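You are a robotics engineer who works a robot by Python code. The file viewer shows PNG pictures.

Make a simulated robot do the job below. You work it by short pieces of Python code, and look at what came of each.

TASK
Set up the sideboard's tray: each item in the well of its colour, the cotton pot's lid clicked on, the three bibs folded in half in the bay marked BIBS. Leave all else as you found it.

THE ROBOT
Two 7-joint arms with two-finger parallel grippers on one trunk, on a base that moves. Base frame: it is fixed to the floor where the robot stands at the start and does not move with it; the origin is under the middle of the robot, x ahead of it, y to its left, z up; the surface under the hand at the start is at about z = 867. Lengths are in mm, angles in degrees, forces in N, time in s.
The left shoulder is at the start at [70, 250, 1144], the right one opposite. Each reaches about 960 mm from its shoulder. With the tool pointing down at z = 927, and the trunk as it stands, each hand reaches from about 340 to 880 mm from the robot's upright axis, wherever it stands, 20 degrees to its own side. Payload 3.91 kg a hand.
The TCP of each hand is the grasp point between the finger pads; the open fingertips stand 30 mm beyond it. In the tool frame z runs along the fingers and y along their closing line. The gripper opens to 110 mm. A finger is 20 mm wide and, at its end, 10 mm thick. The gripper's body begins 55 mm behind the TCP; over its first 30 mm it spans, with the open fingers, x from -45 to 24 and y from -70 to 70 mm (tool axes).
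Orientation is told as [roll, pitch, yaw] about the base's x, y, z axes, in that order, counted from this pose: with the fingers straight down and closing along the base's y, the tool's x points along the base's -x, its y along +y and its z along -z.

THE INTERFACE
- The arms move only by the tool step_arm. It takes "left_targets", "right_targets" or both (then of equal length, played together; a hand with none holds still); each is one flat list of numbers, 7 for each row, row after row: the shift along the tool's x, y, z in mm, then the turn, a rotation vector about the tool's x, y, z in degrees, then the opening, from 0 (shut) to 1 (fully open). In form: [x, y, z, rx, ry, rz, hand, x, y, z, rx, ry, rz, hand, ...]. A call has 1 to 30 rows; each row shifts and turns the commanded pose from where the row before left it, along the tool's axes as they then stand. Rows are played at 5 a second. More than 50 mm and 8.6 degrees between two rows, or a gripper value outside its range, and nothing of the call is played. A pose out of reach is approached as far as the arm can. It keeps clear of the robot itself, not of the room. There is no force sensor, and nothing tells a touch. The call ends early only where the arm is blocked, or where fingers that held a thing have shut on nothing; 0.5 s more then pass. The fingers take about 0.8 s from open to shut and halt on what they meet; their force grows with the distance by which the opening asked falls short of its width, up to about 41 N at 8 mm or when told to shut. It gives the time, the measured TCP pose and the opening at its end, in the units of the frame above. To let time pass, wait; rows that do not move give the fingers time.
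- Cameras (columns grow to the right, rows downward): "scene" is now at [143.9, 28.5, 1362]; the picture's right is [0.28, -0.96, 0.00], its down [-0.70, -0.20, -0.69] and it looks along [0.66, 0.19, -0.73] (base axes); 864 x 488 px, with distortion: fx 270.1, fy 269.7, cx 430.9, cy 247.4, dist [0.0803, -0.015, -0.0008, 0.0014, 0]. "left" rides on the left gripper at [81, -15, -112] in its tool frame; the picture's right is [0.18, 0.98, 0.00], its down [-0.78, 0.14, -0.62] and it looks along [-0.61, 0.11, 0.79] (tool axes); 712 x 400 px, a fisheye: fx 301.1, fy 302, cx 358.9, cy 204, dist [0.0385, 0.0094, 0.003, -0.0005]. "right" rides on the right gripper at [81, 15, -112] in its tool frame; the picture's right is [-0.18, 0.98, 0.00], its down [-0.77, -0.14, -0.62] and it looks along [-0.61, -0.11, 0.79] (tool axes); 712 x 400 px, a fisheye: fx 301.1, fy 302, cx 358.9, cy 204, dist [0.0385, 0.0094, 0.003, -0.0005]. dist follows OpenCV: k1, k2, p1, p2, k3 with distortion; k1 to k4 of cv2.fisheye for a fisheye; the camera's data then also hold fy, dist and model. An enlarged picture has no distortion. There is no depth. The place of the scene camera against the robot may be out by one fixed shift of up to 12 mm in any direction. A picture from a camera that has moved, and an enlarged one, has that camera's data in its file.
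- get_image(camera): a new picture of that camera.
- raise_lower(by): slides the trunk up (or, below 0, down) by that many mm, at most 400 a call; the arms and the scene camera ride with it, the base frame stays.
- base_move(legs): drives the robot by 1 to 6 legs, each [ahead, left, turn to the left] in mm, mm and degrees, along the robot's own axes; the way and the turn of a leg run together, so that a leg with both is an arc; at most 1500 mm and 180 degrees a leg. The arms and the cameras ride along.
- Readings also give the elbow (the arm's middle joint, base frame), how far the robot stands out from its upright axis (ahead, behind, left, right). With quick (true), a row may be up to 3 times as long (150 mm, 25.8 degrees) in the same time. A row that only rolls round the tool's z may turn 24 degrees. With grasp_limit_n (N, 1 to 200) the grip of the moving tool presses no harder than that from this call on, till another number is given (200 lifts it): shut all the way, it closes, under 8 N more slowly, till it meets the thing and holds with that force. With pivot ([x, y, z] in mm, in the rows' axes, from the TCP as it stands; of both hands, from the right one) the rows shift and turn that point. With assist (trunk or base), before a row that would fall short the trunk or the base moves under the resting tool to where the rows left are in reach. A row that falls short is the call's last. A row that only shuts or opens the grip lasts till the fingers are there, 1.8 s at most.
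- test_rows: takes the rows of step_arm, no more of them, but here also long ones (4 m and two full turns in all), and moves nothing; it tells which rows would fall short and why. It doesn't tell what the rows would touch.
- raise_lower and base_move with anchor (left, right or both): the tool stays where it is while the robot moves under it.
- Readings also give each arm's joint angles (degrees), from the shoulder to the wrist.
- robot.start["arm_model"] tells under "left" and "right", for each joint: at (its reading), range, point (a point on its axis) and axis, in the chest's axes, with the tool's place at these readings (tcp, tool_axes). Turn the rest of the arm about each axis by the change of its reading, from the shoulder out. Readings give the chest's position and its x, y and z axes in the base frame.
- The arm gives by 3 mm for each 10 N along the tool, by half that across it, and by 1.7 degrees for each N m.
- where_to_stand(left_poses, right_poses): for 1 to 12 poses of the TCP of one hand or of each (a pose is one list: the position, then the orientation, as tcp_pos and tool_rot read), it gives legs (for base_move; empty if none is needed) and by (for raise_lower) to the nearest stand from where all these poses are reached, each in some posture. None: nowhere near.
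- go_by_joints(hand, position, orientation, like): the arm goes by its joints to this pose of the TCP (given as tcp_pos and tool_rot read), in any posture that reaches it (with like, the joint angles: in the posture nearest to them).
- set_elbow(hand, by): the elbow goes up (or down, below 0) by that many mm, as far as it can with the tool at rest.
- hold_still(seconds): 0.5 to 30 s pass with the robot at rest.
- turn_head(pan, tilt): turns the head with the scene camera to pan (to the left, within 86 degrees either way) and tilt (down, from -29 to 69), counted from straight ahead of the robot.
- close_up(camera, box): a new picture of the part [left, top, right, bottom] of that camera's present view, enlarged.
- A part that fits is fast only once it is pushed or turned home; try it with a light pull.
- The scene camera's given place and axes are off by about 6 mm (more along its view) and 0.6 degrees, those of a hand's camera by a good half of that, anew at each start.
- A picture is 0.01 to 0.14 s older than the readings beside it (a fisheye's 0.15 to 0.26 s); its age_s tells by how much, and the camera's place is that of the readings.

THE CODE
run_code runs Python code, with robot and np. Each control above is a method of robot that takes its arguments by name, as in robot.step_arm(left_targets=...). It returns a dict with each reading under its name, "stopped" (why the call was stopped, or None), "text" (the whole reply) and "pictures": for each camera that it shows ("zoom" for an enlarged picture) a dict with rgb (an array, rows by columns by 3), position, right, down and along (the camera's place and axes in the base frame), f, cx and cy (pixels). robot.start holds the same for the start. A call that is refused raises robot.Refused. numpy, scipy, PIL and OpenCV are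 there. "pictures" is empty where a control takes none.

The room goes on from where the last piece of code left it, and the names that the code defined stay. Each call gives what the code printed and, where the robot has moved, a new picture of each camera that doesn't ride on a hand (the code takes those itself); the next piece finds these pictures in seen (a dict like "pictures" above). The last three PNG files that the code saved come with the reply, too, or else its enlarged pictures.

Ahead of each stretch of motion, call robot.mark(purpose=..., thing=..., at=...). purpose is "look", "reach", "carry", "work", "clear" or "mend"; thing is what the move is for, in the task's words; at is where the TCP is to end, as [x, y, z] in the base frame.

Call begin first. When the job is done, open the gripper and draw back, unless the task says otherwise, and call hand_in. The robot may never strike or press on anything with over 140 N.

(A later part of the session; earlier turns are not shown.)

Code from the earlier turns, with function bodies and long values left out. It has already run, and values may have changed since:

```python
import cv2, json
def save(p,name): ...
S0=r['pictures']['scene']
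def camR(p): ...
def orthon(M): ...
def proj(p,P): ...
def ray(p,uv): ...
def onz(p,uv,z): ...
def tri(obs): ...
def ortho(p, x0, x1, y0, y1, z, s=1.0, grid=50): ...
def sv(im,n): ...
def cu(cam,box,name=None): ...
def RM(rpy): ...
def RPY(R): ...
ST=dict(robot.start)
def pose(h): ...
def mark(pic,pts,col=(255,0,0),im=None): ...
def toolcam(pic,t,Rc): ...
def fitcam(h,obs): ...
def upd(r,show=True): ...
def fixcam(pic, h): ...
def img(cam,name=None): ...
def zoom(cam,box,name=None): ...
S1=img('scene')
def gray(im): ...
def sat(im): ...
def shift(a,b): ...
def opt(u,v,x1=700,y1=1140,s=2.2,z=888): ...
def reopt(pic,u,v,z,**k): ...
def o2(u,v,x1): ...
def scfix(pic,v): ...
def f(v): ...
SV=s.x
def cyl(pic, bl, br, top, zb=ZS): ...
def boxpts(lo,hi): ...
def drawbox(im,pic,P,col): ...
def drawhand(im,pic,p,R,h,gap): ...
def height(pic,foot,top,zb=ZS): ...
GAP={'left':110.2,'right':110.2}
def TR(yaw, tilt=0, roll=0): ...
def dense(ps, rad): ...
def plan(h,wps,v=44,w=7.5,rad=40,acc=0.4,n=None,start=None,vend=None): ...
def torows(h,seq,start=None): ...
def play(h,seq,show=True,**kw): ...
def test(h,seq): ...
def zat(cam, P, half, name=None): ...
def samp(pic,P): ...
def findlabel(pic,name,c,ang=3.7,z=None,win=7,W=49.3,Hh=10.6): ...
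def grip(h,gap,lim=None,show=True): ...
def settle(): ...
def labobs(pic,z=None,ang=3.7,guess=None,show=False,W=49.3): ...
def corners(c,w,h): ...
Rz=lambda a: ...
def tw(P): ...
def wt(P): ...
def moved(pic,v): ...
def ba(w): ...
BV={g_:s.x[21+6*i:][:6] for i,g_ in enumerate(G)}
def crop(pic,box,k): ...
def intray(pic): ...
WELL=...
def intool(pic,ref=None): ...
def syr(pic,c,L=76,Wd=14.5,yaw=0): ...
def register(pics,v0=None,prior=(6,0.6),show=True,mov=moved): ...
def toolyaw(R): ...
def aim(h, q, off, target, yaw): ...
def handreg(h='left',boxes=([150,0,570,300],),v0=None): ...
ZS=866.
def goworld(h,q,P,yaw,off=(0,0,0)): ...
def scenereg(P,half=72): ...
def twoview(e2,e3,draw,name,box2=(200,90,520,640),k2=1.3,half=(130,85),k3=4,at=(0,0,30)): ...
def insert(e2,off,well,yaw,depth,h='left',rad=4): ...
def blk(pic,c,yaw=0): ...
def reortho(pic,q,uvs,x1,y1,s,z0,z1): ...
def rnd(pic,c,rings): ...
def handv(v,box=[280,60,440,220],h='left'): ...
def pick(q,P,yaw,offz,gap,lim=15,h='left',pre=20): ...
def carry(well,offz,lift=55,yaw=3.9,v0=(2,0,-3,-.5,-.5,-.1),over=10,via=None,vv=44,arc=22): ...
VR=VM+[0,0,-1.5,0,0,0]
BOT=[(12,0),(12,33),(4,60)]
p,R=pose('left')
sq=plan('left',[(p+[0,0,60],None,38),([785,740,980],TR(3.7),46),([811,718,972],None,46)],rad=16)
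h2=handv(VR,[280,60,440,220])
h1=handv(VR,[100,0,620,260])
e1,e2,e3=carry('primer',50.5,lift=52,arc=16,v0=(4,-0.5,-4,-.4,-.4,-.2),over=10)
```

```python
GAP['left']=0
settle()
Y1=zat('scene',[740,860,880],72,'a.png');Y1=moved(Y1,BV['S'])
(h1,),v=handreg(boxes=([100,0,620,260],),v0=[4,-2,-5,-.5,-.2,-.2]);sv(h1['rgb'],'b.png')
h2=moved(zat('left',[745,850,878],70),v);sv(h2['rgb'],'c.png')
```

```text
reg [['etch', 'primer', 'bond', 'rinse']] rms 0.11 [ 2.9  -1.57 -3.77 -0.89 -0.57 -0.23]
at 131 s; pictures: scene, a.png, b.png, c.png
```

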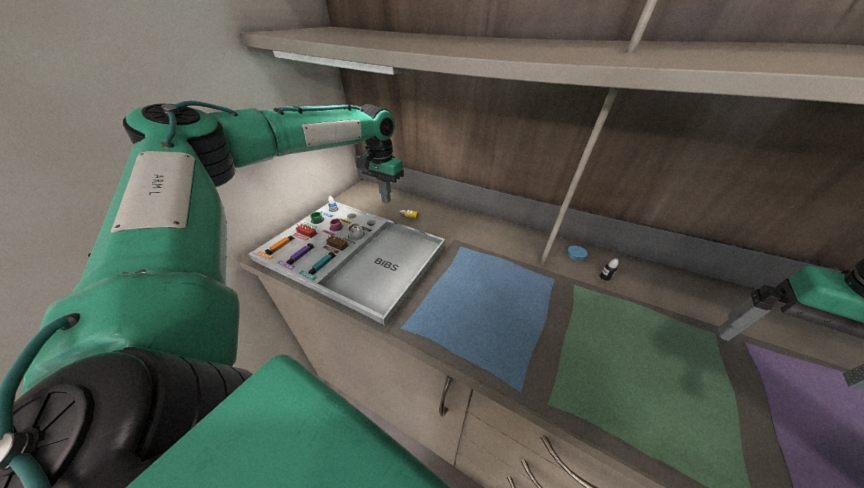

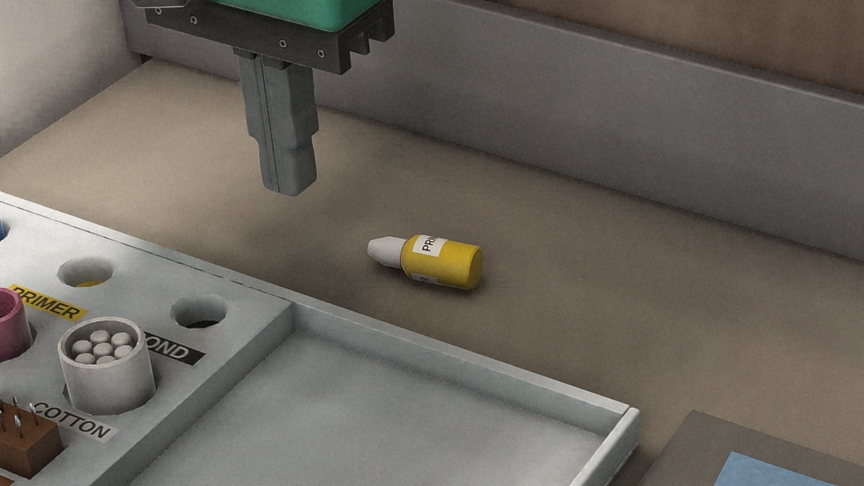

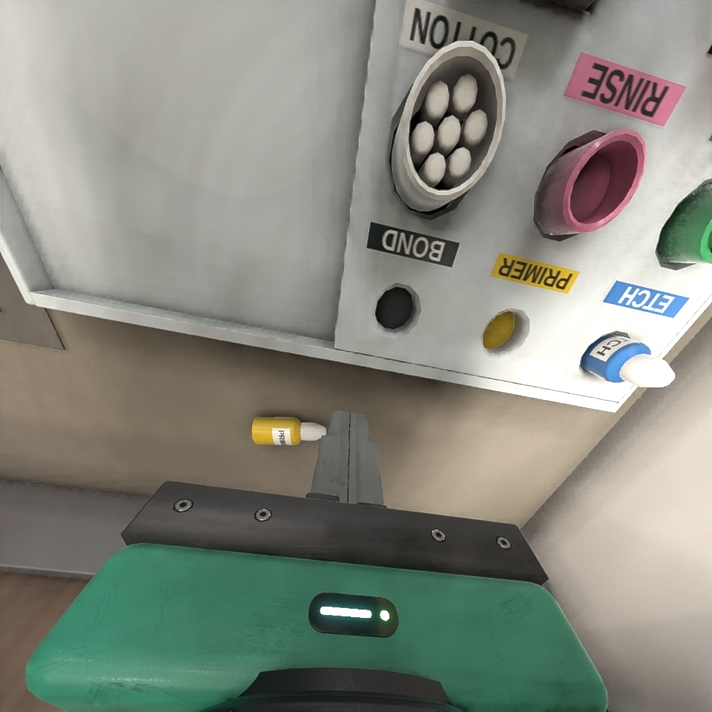

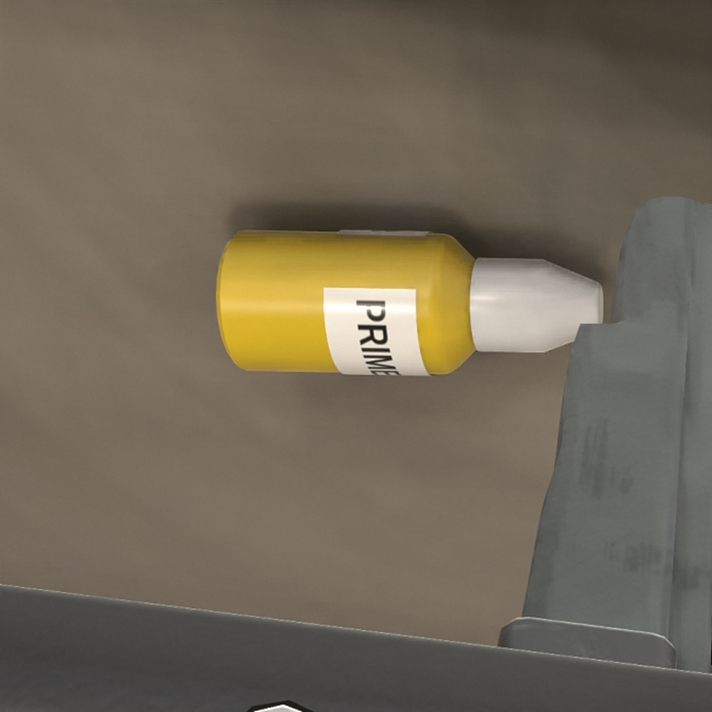

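```python
sv(ortho(h2,700,790,800,910,ZS+12,8,10),'a.png');sv(ortho(Y1,700,790,800,910,ZS+12,8,10),'b.png')
for al in (45,40,35):
    Rp=TR(-94,al);tip=np.array([738,858,882.]);tcp=tip-30*Rp[:,2]
    sq=plan('left',[(tcp-30*Rp[:,2]+[0,0,30],Rp,44),(tcp,None)],v=140,w=20)
    Rq=TR(-86.3,al-90);t2=np.array([608,983,905.])-30*Rq[:,2]
    sq+=plan('left',[(tcp+[0,0,60],None),(t2+[0,0,40],Rq),(t2,None)],start=sq[-1],v=140,w=20)
    print(al,len(sq));test('left',sq)
```

```text
45 15
left hand would fall short: row 8 (row 8: the arm is stretched; short by 25.0 mm and 0.0 degrees; another posture of the arm reaches the last pose; with assist the robot looks for a place from which the rows are in reach)
40 15
every row is in reach
35 15
every row is in reach
at 131 s; pictures: scene, a.png, b.png
```

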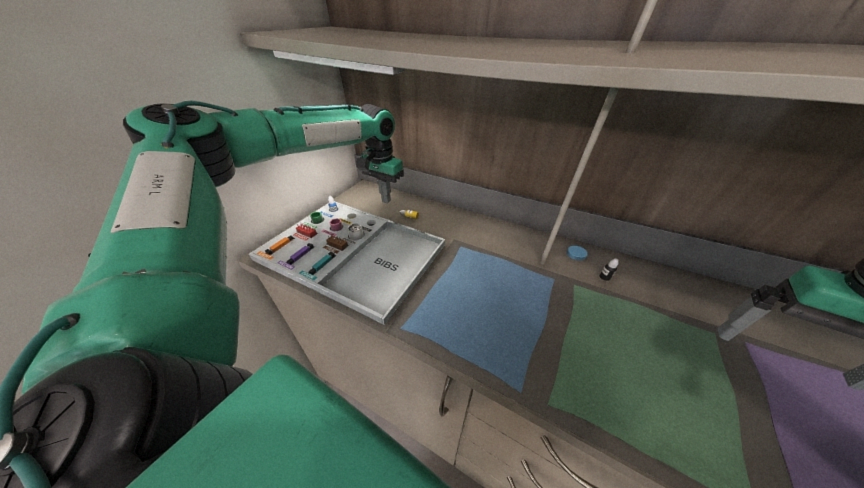

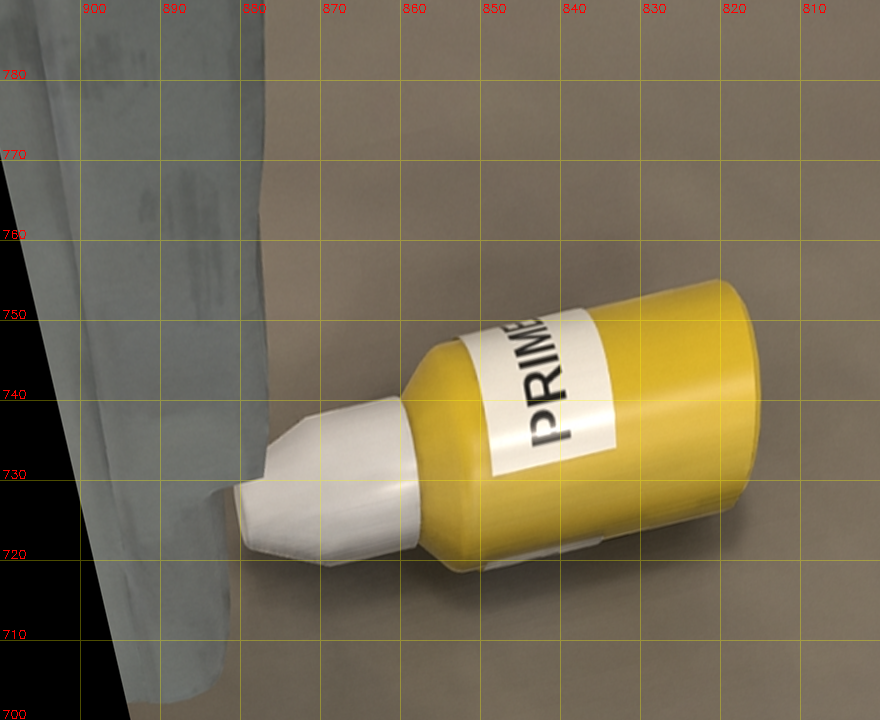

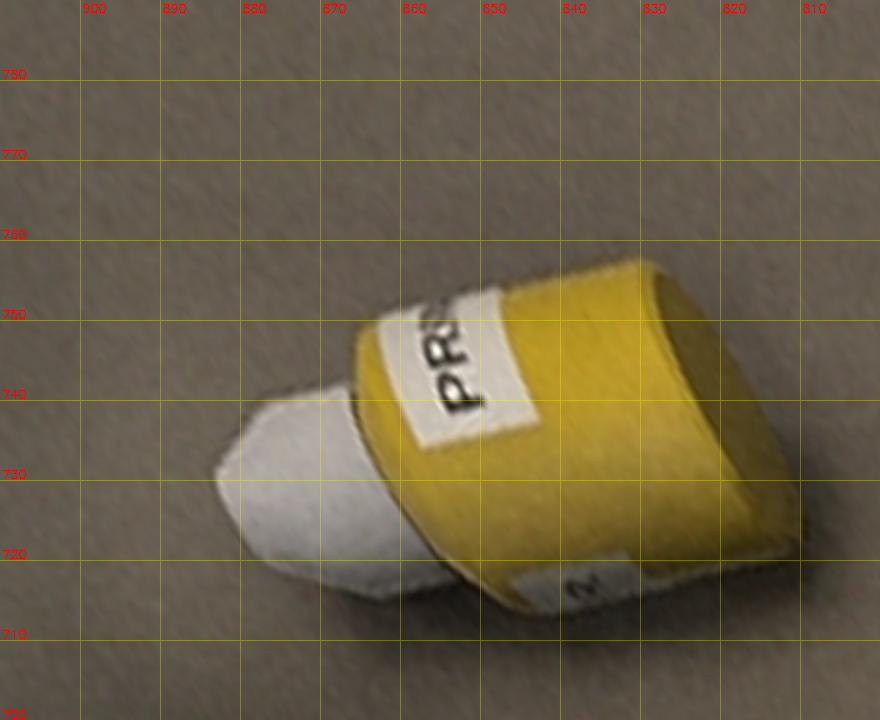

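```python
AL=42;Rp=TR(-76.7,AL);axb=np.array([-0.23,0.973,0]);base=np.array([740,819.5,ZS+12])
tip=base+19*axb+[0,0,-2.8];tcpw=tip-30*Rp[:,2];tcpt=tcpw-[4.5,-3,-6.5]
robot.mark(purpose='mend',thing='yellow bottle (PRIMER)',at=tcpt.round().tolist())
pre=tcpt-22*Rp[:,2]+[0,0,6]
sq=plan('left',[(pre-15*Rp[:,2]+[0,0,18],Rp,46),(pre,None)],rad=20)
test('left',sq);play('left',sq);settle()
h2=handv(VR,[270,70,450,250]);h1=handv(VR,[100,0,620,260]);print(h2['tcp'])
Y2=moved(zat('scene',[700,900,890],72),BV['S']);v=register([Y2],prior=(2,0.2));Y2=moved(Y2,v)
def cylw(pic,base,ax,rings,im=None):
    im=pic['rgb'].copy() if im is None else im;t=np.linspace(0,2*np.pi,60);u=np.cross(ax,[0.3,0.2,0.9]);u/=np.linalg.norm(u);w=np.cross(ax,u)
    for r_,h_ in rings:
        uv=proj(pic,base+h_*ax+r_*(np.cos(t)[:,None]*u+np.sin(t)[:,None]*w));cv2.polylines(im,[(uv*8).round().astype(np.int32)],True,(0,255,255),1,shift=3)
    return im
BOT=[(12,0),(12,34),(4,62)]
sv(cylw(h2,base,axb,BOT),'a.png')
u,vv=proj(Y2,tcpw)[0].round().astype(int);c=crop(Y2,(u-130,vv-110,u+130,vv+70),4);im=cylw(c,base,axb,BOT)
for sg in(-1,1): drawbox(im,c,h2['tcp']+boxpts((-10,sg*23.5,-55),(10,sg*33,30))@h2['Rt'].T,(255,255,0))
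sv(im,'b.png');sv(h1['rgb'],'c.png')
```

```text
every row is in reach
15 rows t 135.4 stop None pos [723.7 874.1 926.8] err [ 0.6 -0.7  0.5] rot [0.2, -41.8, -76.6] gap 44.5 elb [327.9, 931.0, 1123.3] q [85.2, 57.4, -94.4, 50.4, 135.7, -79.4, -91.0]
[726.78189296 870.31793442 920.05117603]
reg [[]] rms None [0. 0. 0. 0. 0. 0.]
at 136 s; pictures: scene, a.png, b.png, c.png
```

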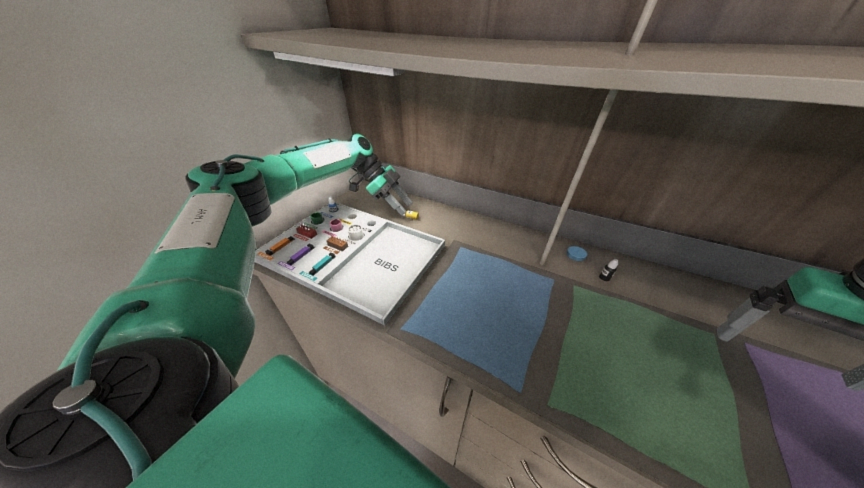

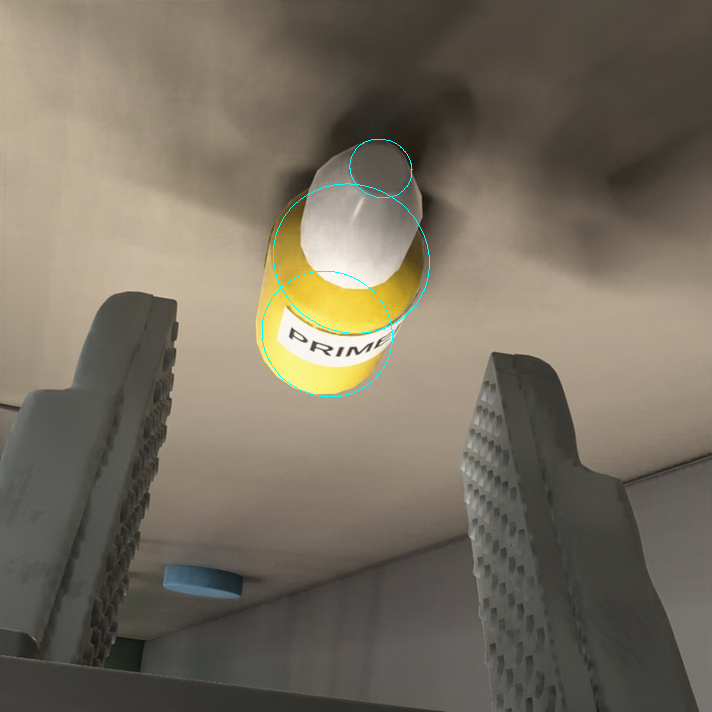

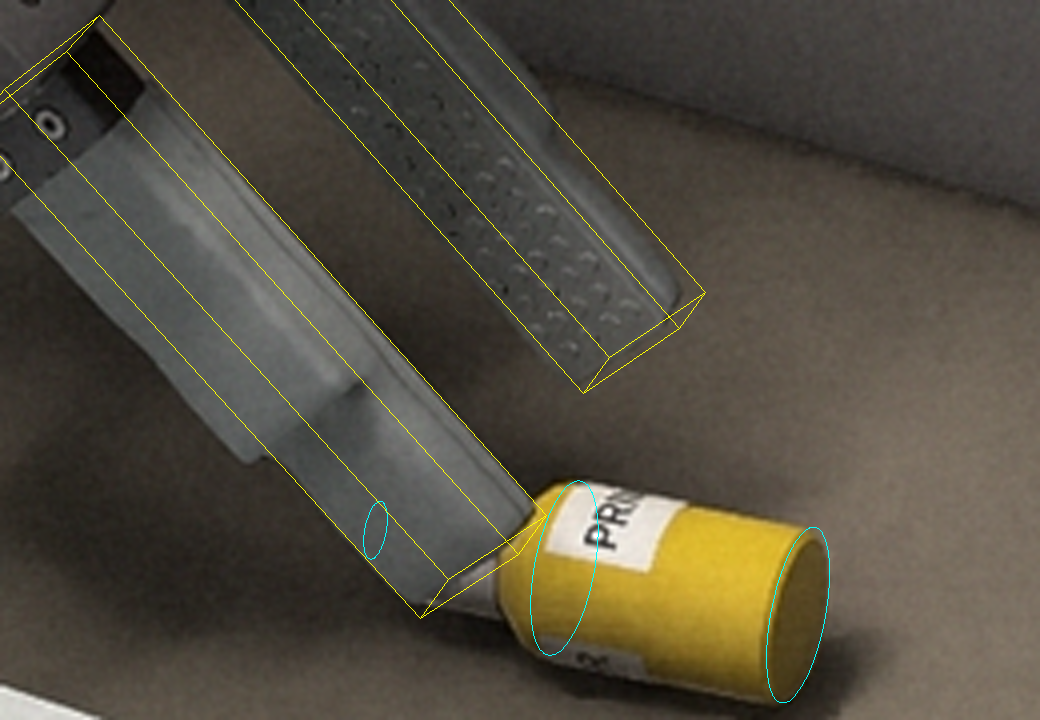

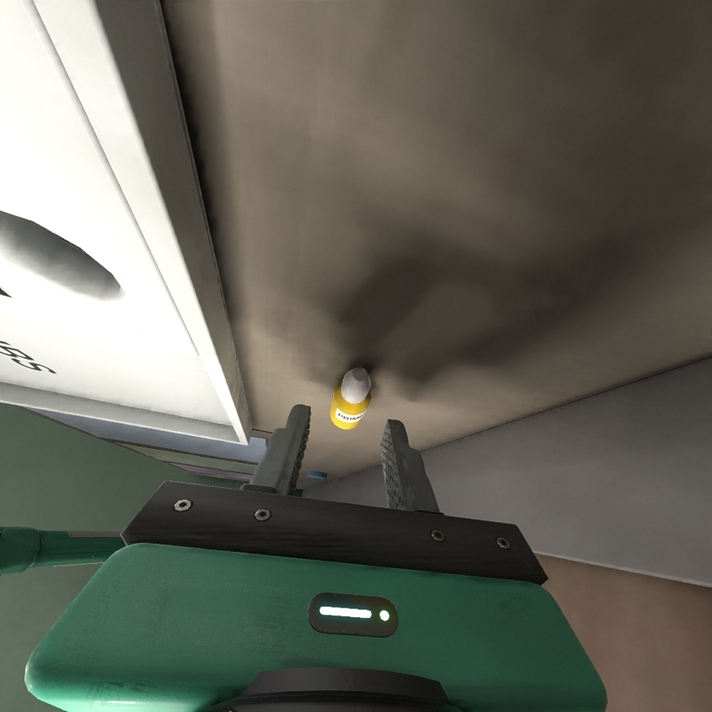

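```python
p,R=pose('left');d=tcpw+[-0.7,0,0]-h2['tcp'];print(d)
play('left',plan('left',[(p+d,R,40)],v=16))
grip('left',0,18);settle();print(ST['left_finger_gap'])
p,R=pose('left')
h2=handv(VR,[270,90,450,270]);sv(h2['rgb'],'a.png')
offb=Rp.T@(base+[-0.7,0,0]-tcpw);axt=Rp.T@axb;print(offb,axt)
sv(cylw(intool(h2),offb,axt,BOT),'a.png')
Rq=TR(-86.3,AL-90);print(Rq@axt)
tgt=tw([*WELL['primer'],14])[0]-Rq@offb-[4,-1,-4]
SQ=plan('left',[(p+[0,0,50],None),(tgt+[15,-10,35],Rq),(tgt,None)],rad=30,v=30,w=6,acc=0.25);print(len(SQ),tgt)
test('left',SQ);
```

```text
[  3.53010743 -12.79542134 -22.55683127]
4 rows t 137.1 stop None pos [727.1 861.1 904.4] err [-0.1 -0.4  0.1] rot [0.1, -41.8, -76.6] gap 41.5 elb [332.1, 927.0, 1113.1] q [82.8, 56.5, -93.7, 51.0, 135.7, -77.1, -91.2]
grip t 138.8 None gap 22.4 [727.3, 861.1, 904.5] [0.1, -41.8, -77.0]
22.4
[-15.87102573  -0.68136303  40.52256412] [ 7.43006959e-01  7.25354530e-06 -6.69006471e-01]
[7.23842614e-06 4.68088021e-07 9.99814483e-01]
22 [613.17779391 962.56495232 946.90935855]
every row is in reach
at 139 s; pictures: scene, a.png
```

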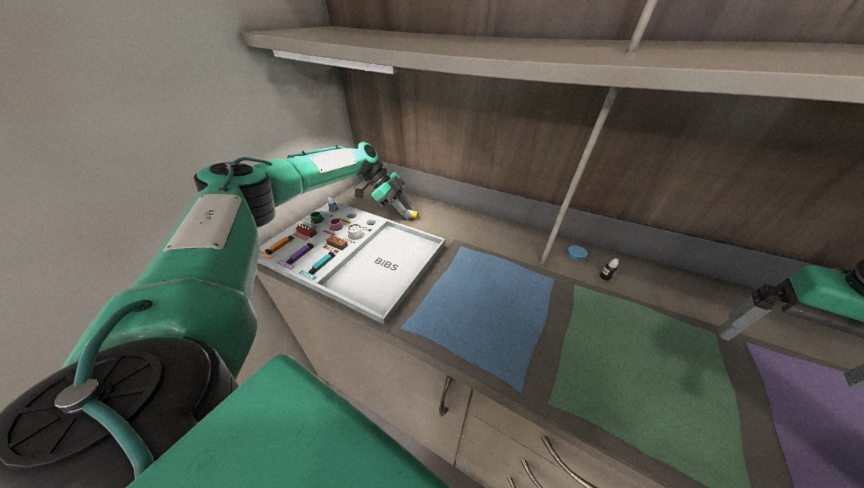

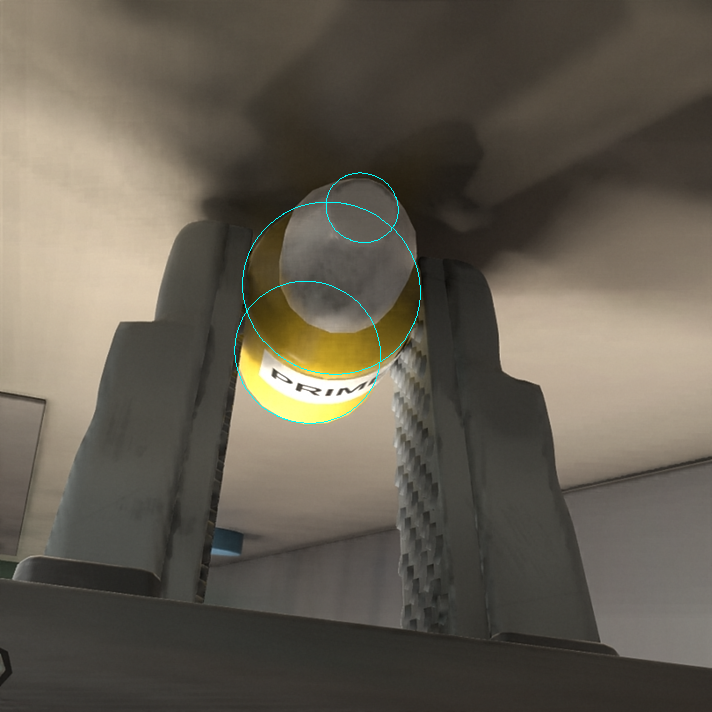

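```python
offb[1]=0
robot.mark(purpose='mend',thing='yellow bottle (PRIMER)',at=[613,963,922])
play('left',SQ);settle()
(e1,e2),v=handreg(boxes=([150,0,600,260],[265,95,455,285]),v0=[4,-1,-4,-.4,-.4,-.2])
e3=scenereg([590,990,915])
twoview(e2,e3,lambda q:cylw(q,offb,axt,BOT),'a.png',box2=(100,130,620,640),k2=1.5,at=(0,0,20),half=(130,95));sv(e1['rgb'],'b.png')
```

```text
22 rows t 144.0 stop None pos [612.4 962.4 946.2] err [-0.8 -0.2 -0.7] rot [0.0, 47.9, -86.3] gap 22.4 elb [291.0, 951.0, 1193.9] q [108.3, 62.3, -125.3, 91.3, 57.4, -96.7, -56.5]
reg [['etch', 'pumice', 'rinse'], []] rms 0.06 [ 4.21 -1.32 -4.65 -1.01  0.25 -0.58]
reg [['pumice', 'coarse']] rms 0.11 [-1.82 -0.6   1.89 -0.46 -0.16 -0.35]
at 145 s; pictures: scene, a.png, b.png
```

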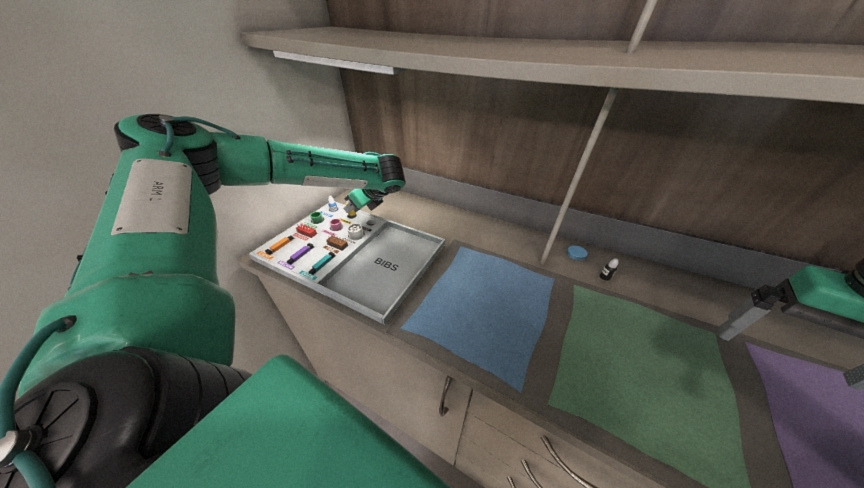

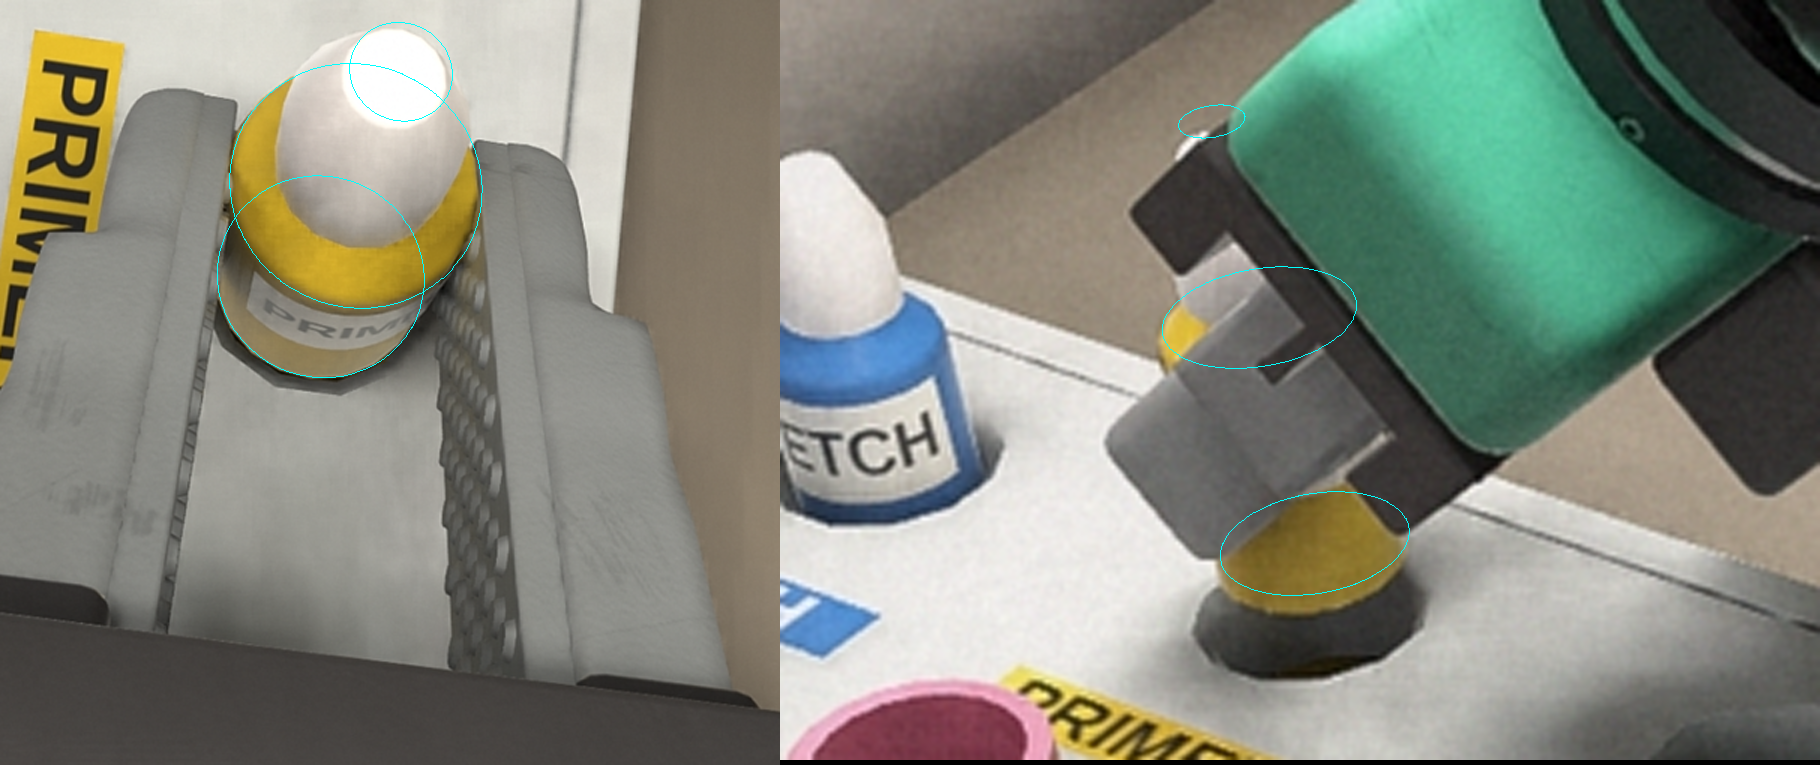

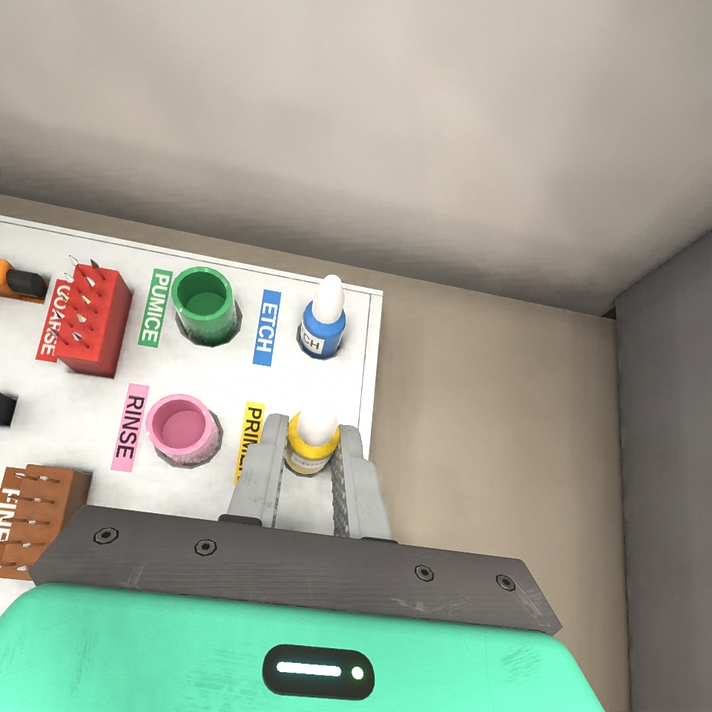

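```python
insert(e2,offb,'primer',-90,9.0)
settle();zat('scene',[590,990,905],72,'a.png')
grip('left',34);settle()
zat('scene',[590,990,905],72,'b.png');zoom('left',[265,95,455,285],'c.png');
```

```text
now (tray) [144.46 -12.03  11.31] delta [  0.49   3.67 -11.31] dyaw 0.57
4 rows t 145.8 stop None pos [612.9 965.3 926.8] err [ 0.2 -0.9  0.8] rot [-0.1, 47.9, -85.9] gap 22.4 elb [295.9, 950.0, 1186.9] q [106.0, 61.8, -125.3, 90.1, 57.1, -95.2, -55.2]
grip t 146.8 None gap 34.3 [613.4, 965.7, 926.1] [-0.2, 47.8, -85.9]
at 147 s; pictures: scene, a.png, b.png, c.png
```

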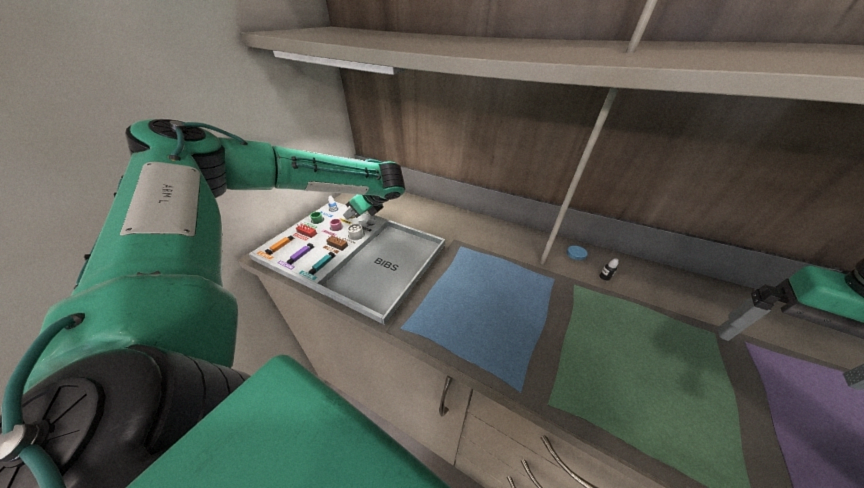

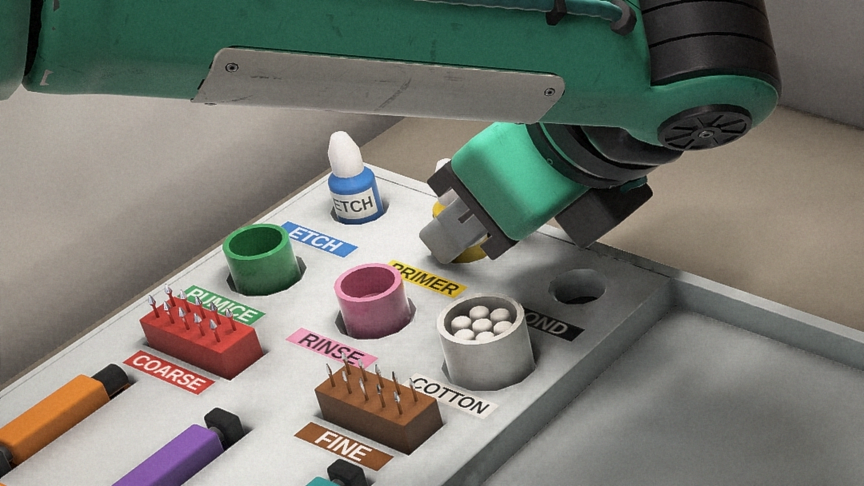

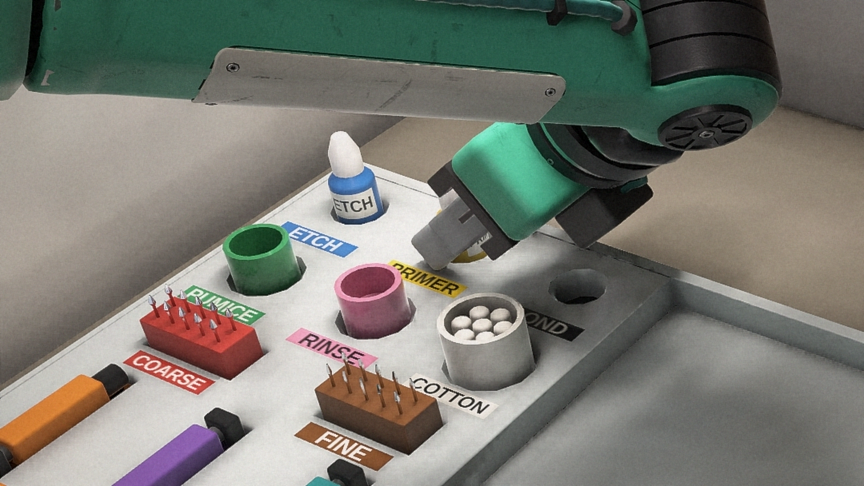

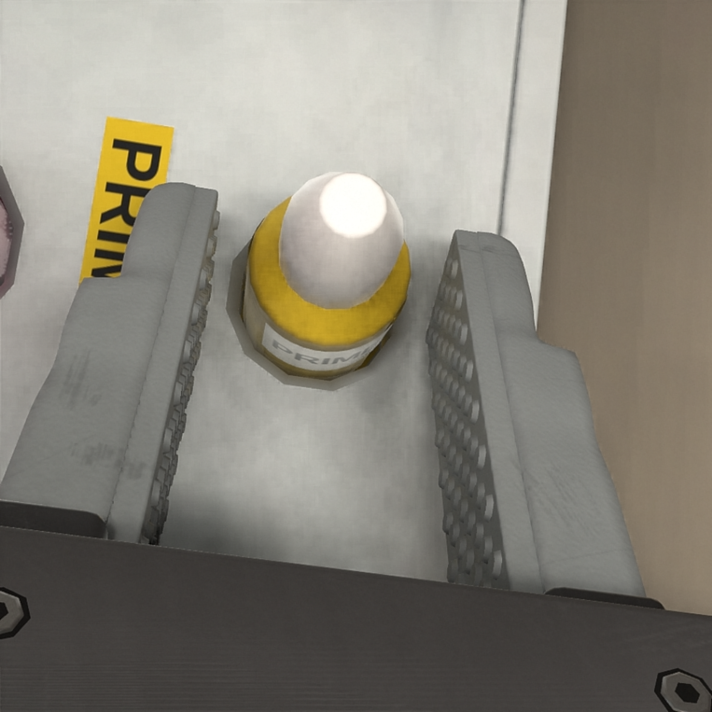

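```python
S0r=moved(scfix(S0,SV),BV['S']*0);S1r=moved(scfix(S1,SV),BV['S'])
d=ray(S1r,(633,51))[0];o=S1r['position'];t=(748-o[0])/d[0];top=o+t*d;print('post meets shelf top',top.round())
print('shelf front top edge',onz(S1r,[(630,69),(400,53),(243,32),(800,80)],top[2]).round())
d=ray(S1r,(613,88))[0];print('under edge at x=715',o+(715-o[0])/d[0]*d)
robot.mark(purpose='clear',thing='yellow bottle (PRIMER)',at=[610,900,985])
p,R=pose('left');Rb=TR(3.7,15)
sq=plan('left',[(p-55*R[:,2]+[0,0,12],None,38),([590,560,990],Rb,46),([650,325,985],None),([765,299,968],None)],rad=60)
print(len(sq));test('left',sq);
```

```text
post meets shelf top [ 748.  422. 1315.]
shelf front top edge [[ 599.  414. 1315.]
 [ 580.  731. 1315.]
 [ 577. 1133. 1315.]
 [ 589.  280. 1315.]]
under edge at x=715 [ 715.          426.57409543 1273.44090785]
26
every row is in reach
at 147 s; pictures: scene
```

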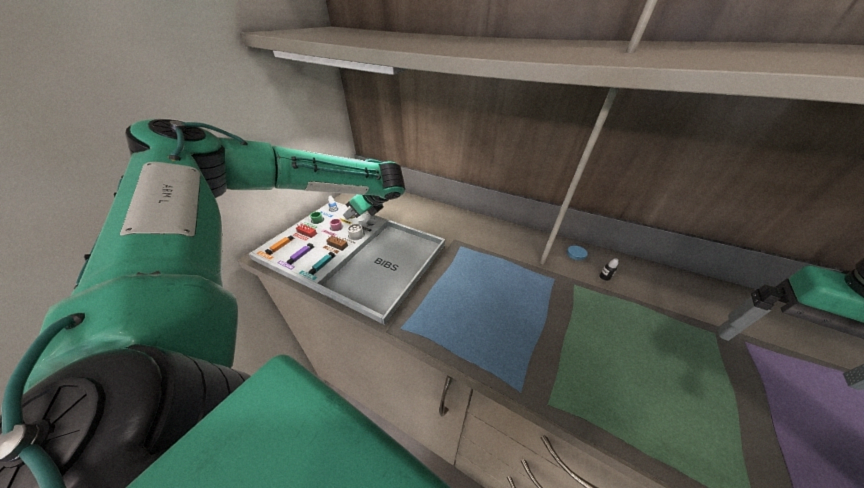

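```python
Sn=moved(scfix(img('scene'),SV),BV['S'])
K=moved(zat('scene',[590,740,1290],72,'a.png'),BV['S'])
c=crop(scfix(S0,SV),(40,0,160,50),7);sv(c['rgb'],'b.png');CS0=c
robot.mark(purpose='reach',thing='black bottle (BOND)',at=[766,299,920])
play('left',sq);settle()
h2=handv(VR,[280,60,440,220]);print(h2['tcp'])
sv(ortho(h2,750,840,255,330,ZS,8,10),'c.png')
```

```text
26 rows t 153.1 stop None pos [765.9 298.1 966.9] err [ 0.9 -0.9 -1.1] rot [0.2, -15.1, 3.7] gap 46.2 elb [497.1, 597.2, 1170.7] q [94.4, 1.7, -96.3, 59.8, 83.1, -79.8, 63.0]
[770.26374219 292.84498855 958.30931882]
at 154 s; pictures: scene, a.png, b.png, c.png
```

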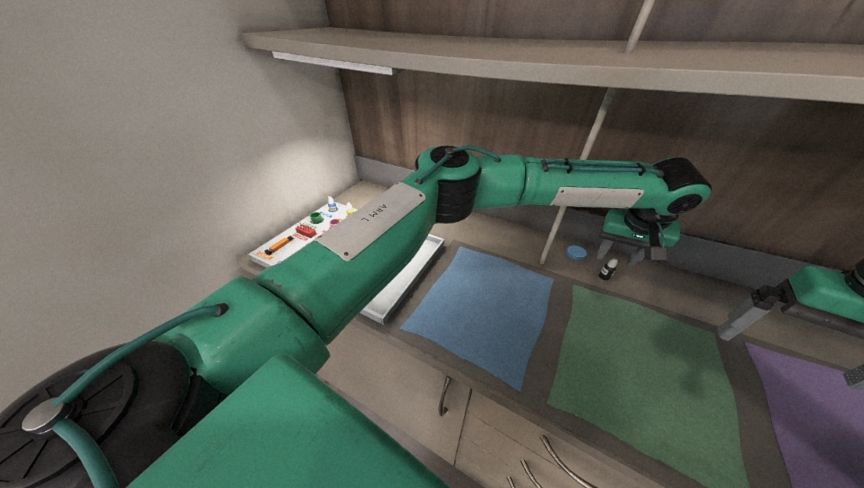

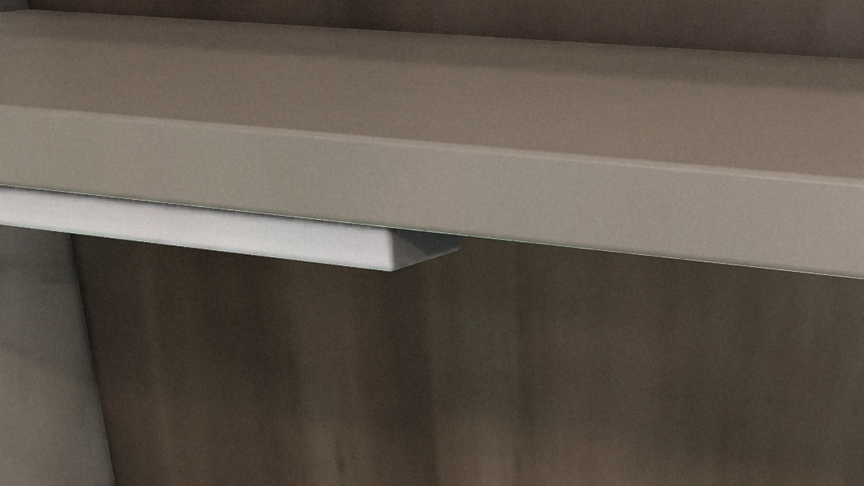

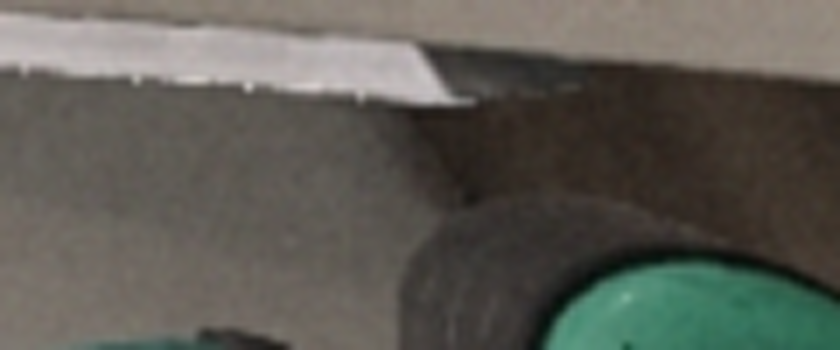

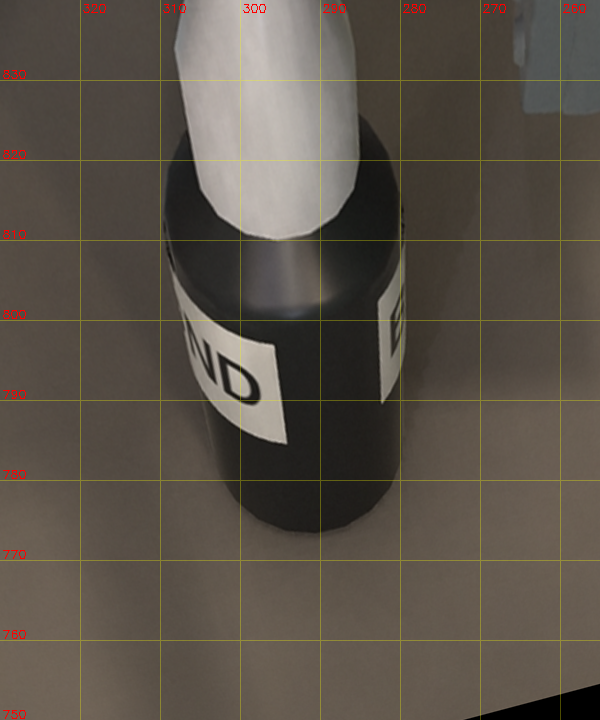

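```python
X,res=tri([(K,(392,271)),(CS0,(450,103))]);print('lamp corner',X.round(),res)
for uv in[(392,228),(392,140)]:
    d=ray(K,uv)[0];o=K['position'];print((o+(X[0]-12-o[0])/d[0]*d).round())
Y2=moved(zat('scene',[780,300,900],72),BV['S'])
up=np.array([0,0,1.]);BOT=[(12,0),(12,34),(4,61)]
sv(cylw(h2,np.array([785.3,291.7,ZS]),up,BOT),'a.png')
im=cylw(Y2,np.array([785.3,291.7,ZS]),up,BOT)
for sg in(-1,1): drawbox(im,Y2,h2['tcp']+boxpts((-10,sg*23.5,-55),(10,sg*33,30))@h2['Rt'].T,(255,255,0))
sv(im,'b.png')
```

```text
lamp corner [ 606.  767. 1282.] [2.4, 2.4]
[ 594.  756. 1293.]
[ 594.  754. 1314.]
at 154 s; pictures: a.png, b.png
```

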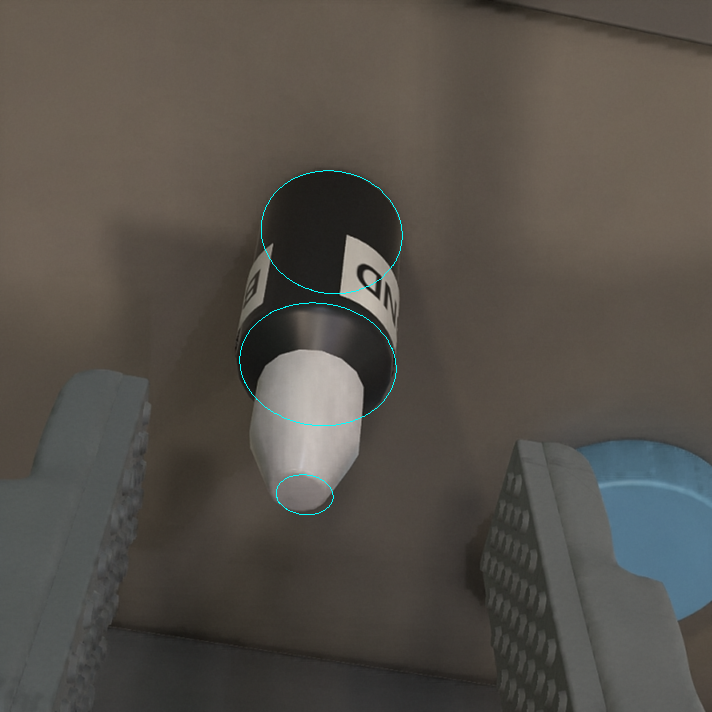

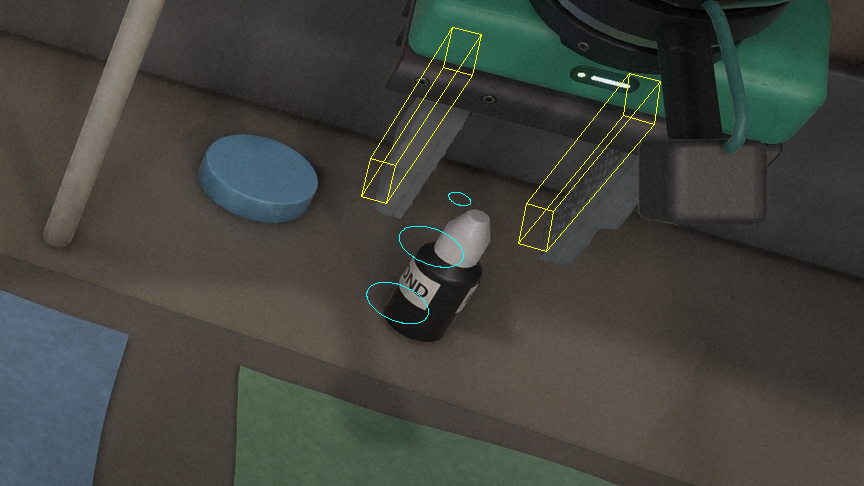

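```python
offb=Rb.T@(-np.array([2,0.13,15.5]))+[0,0,30];axt=Rb.T@up;print(offb)
pn,Rn=goworld('left',h2,(785.3,291.4,ZS),3.5,offb)
play('left',plan('left',[(pn+[-3,0,35],Rn,40),(pn,None)],v=25,rad=10))
grip('left',0,18);settle();print(ST['left_finger_gap'])
robot.mark(purpose='carry',thing='black bottle (BOND)',at=[610,907,926])
p,R=pose('left');tgt=tw([*WELL['bond'],10])[0]-Rb@offb-[3.5,-1.5,-4]
sq=plan('left',[(p+[-8,0,48],None),([655,320,972],None),([610,520,972],None),(tgt+[0,-20,20],TR(3.9,15)),(tgt,None)],rad=60,v=36,acc=0.25);print(len(sq))
play('left',sq);settle()
(e1,e2),v=handreg(boxes=([170,10,590,300],[265,65,455,255]),v0=[3.5,-1.5,-4,-.5,-.4,-.2])
e3=scenereg([580,930,915])
twoview(e2,e3,lambda q:cylw(q,offb,axt,BOT),'a.png',box2=(100,130,620,640),k2=1.5,at=(0,0,20),half=(130,95));sv(e1['rgb'],'b.png')
```

```text
[ 5.94762348e+00 -6.64413869e-04  4.44531199e+01]
delta [  9.1  -1.5 -47.9] dyaw 0.0
4 rows t 155.7 stop None pos [776.3 297.8 919.1] err [0.7 1.3 0.4] rot [-0.1, -15.2, 3.8] gap 39.4 elb [497.0, 588.1, 1145.9] q [91.0, 0.5, -98.6, 56.5, 82.0, -75.7, 61.9]
grip t 157.1 None gap 22.8 [776.0, 297.3, 919.4] [0.5, -15.3, 3.7]
22.8
24
24 rows t 163.4 stop None pos [609.3 909.1 945.2] err [-1.4  0.4 -3.3] rot [-0.5, -14.9, 4.2] gap 22.8 elb [197.0, 991.8, 1151.0] q [97.3, 78.4, -100.2, 95.1, 86.1, -72.6, 21.7]
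reg [['etch', 'primer'], []] rms 0.03 [ 2.93 -0.19 -2.84 -0.68 -0.24 -0.37]
reg [['pumice', 'coarse', 'fine']] rms 0.11 [-1.69  0.61  2.52 -0.55 -0.17 -0.34]
at 164 s; pictures: scene, a.png, b.png
```

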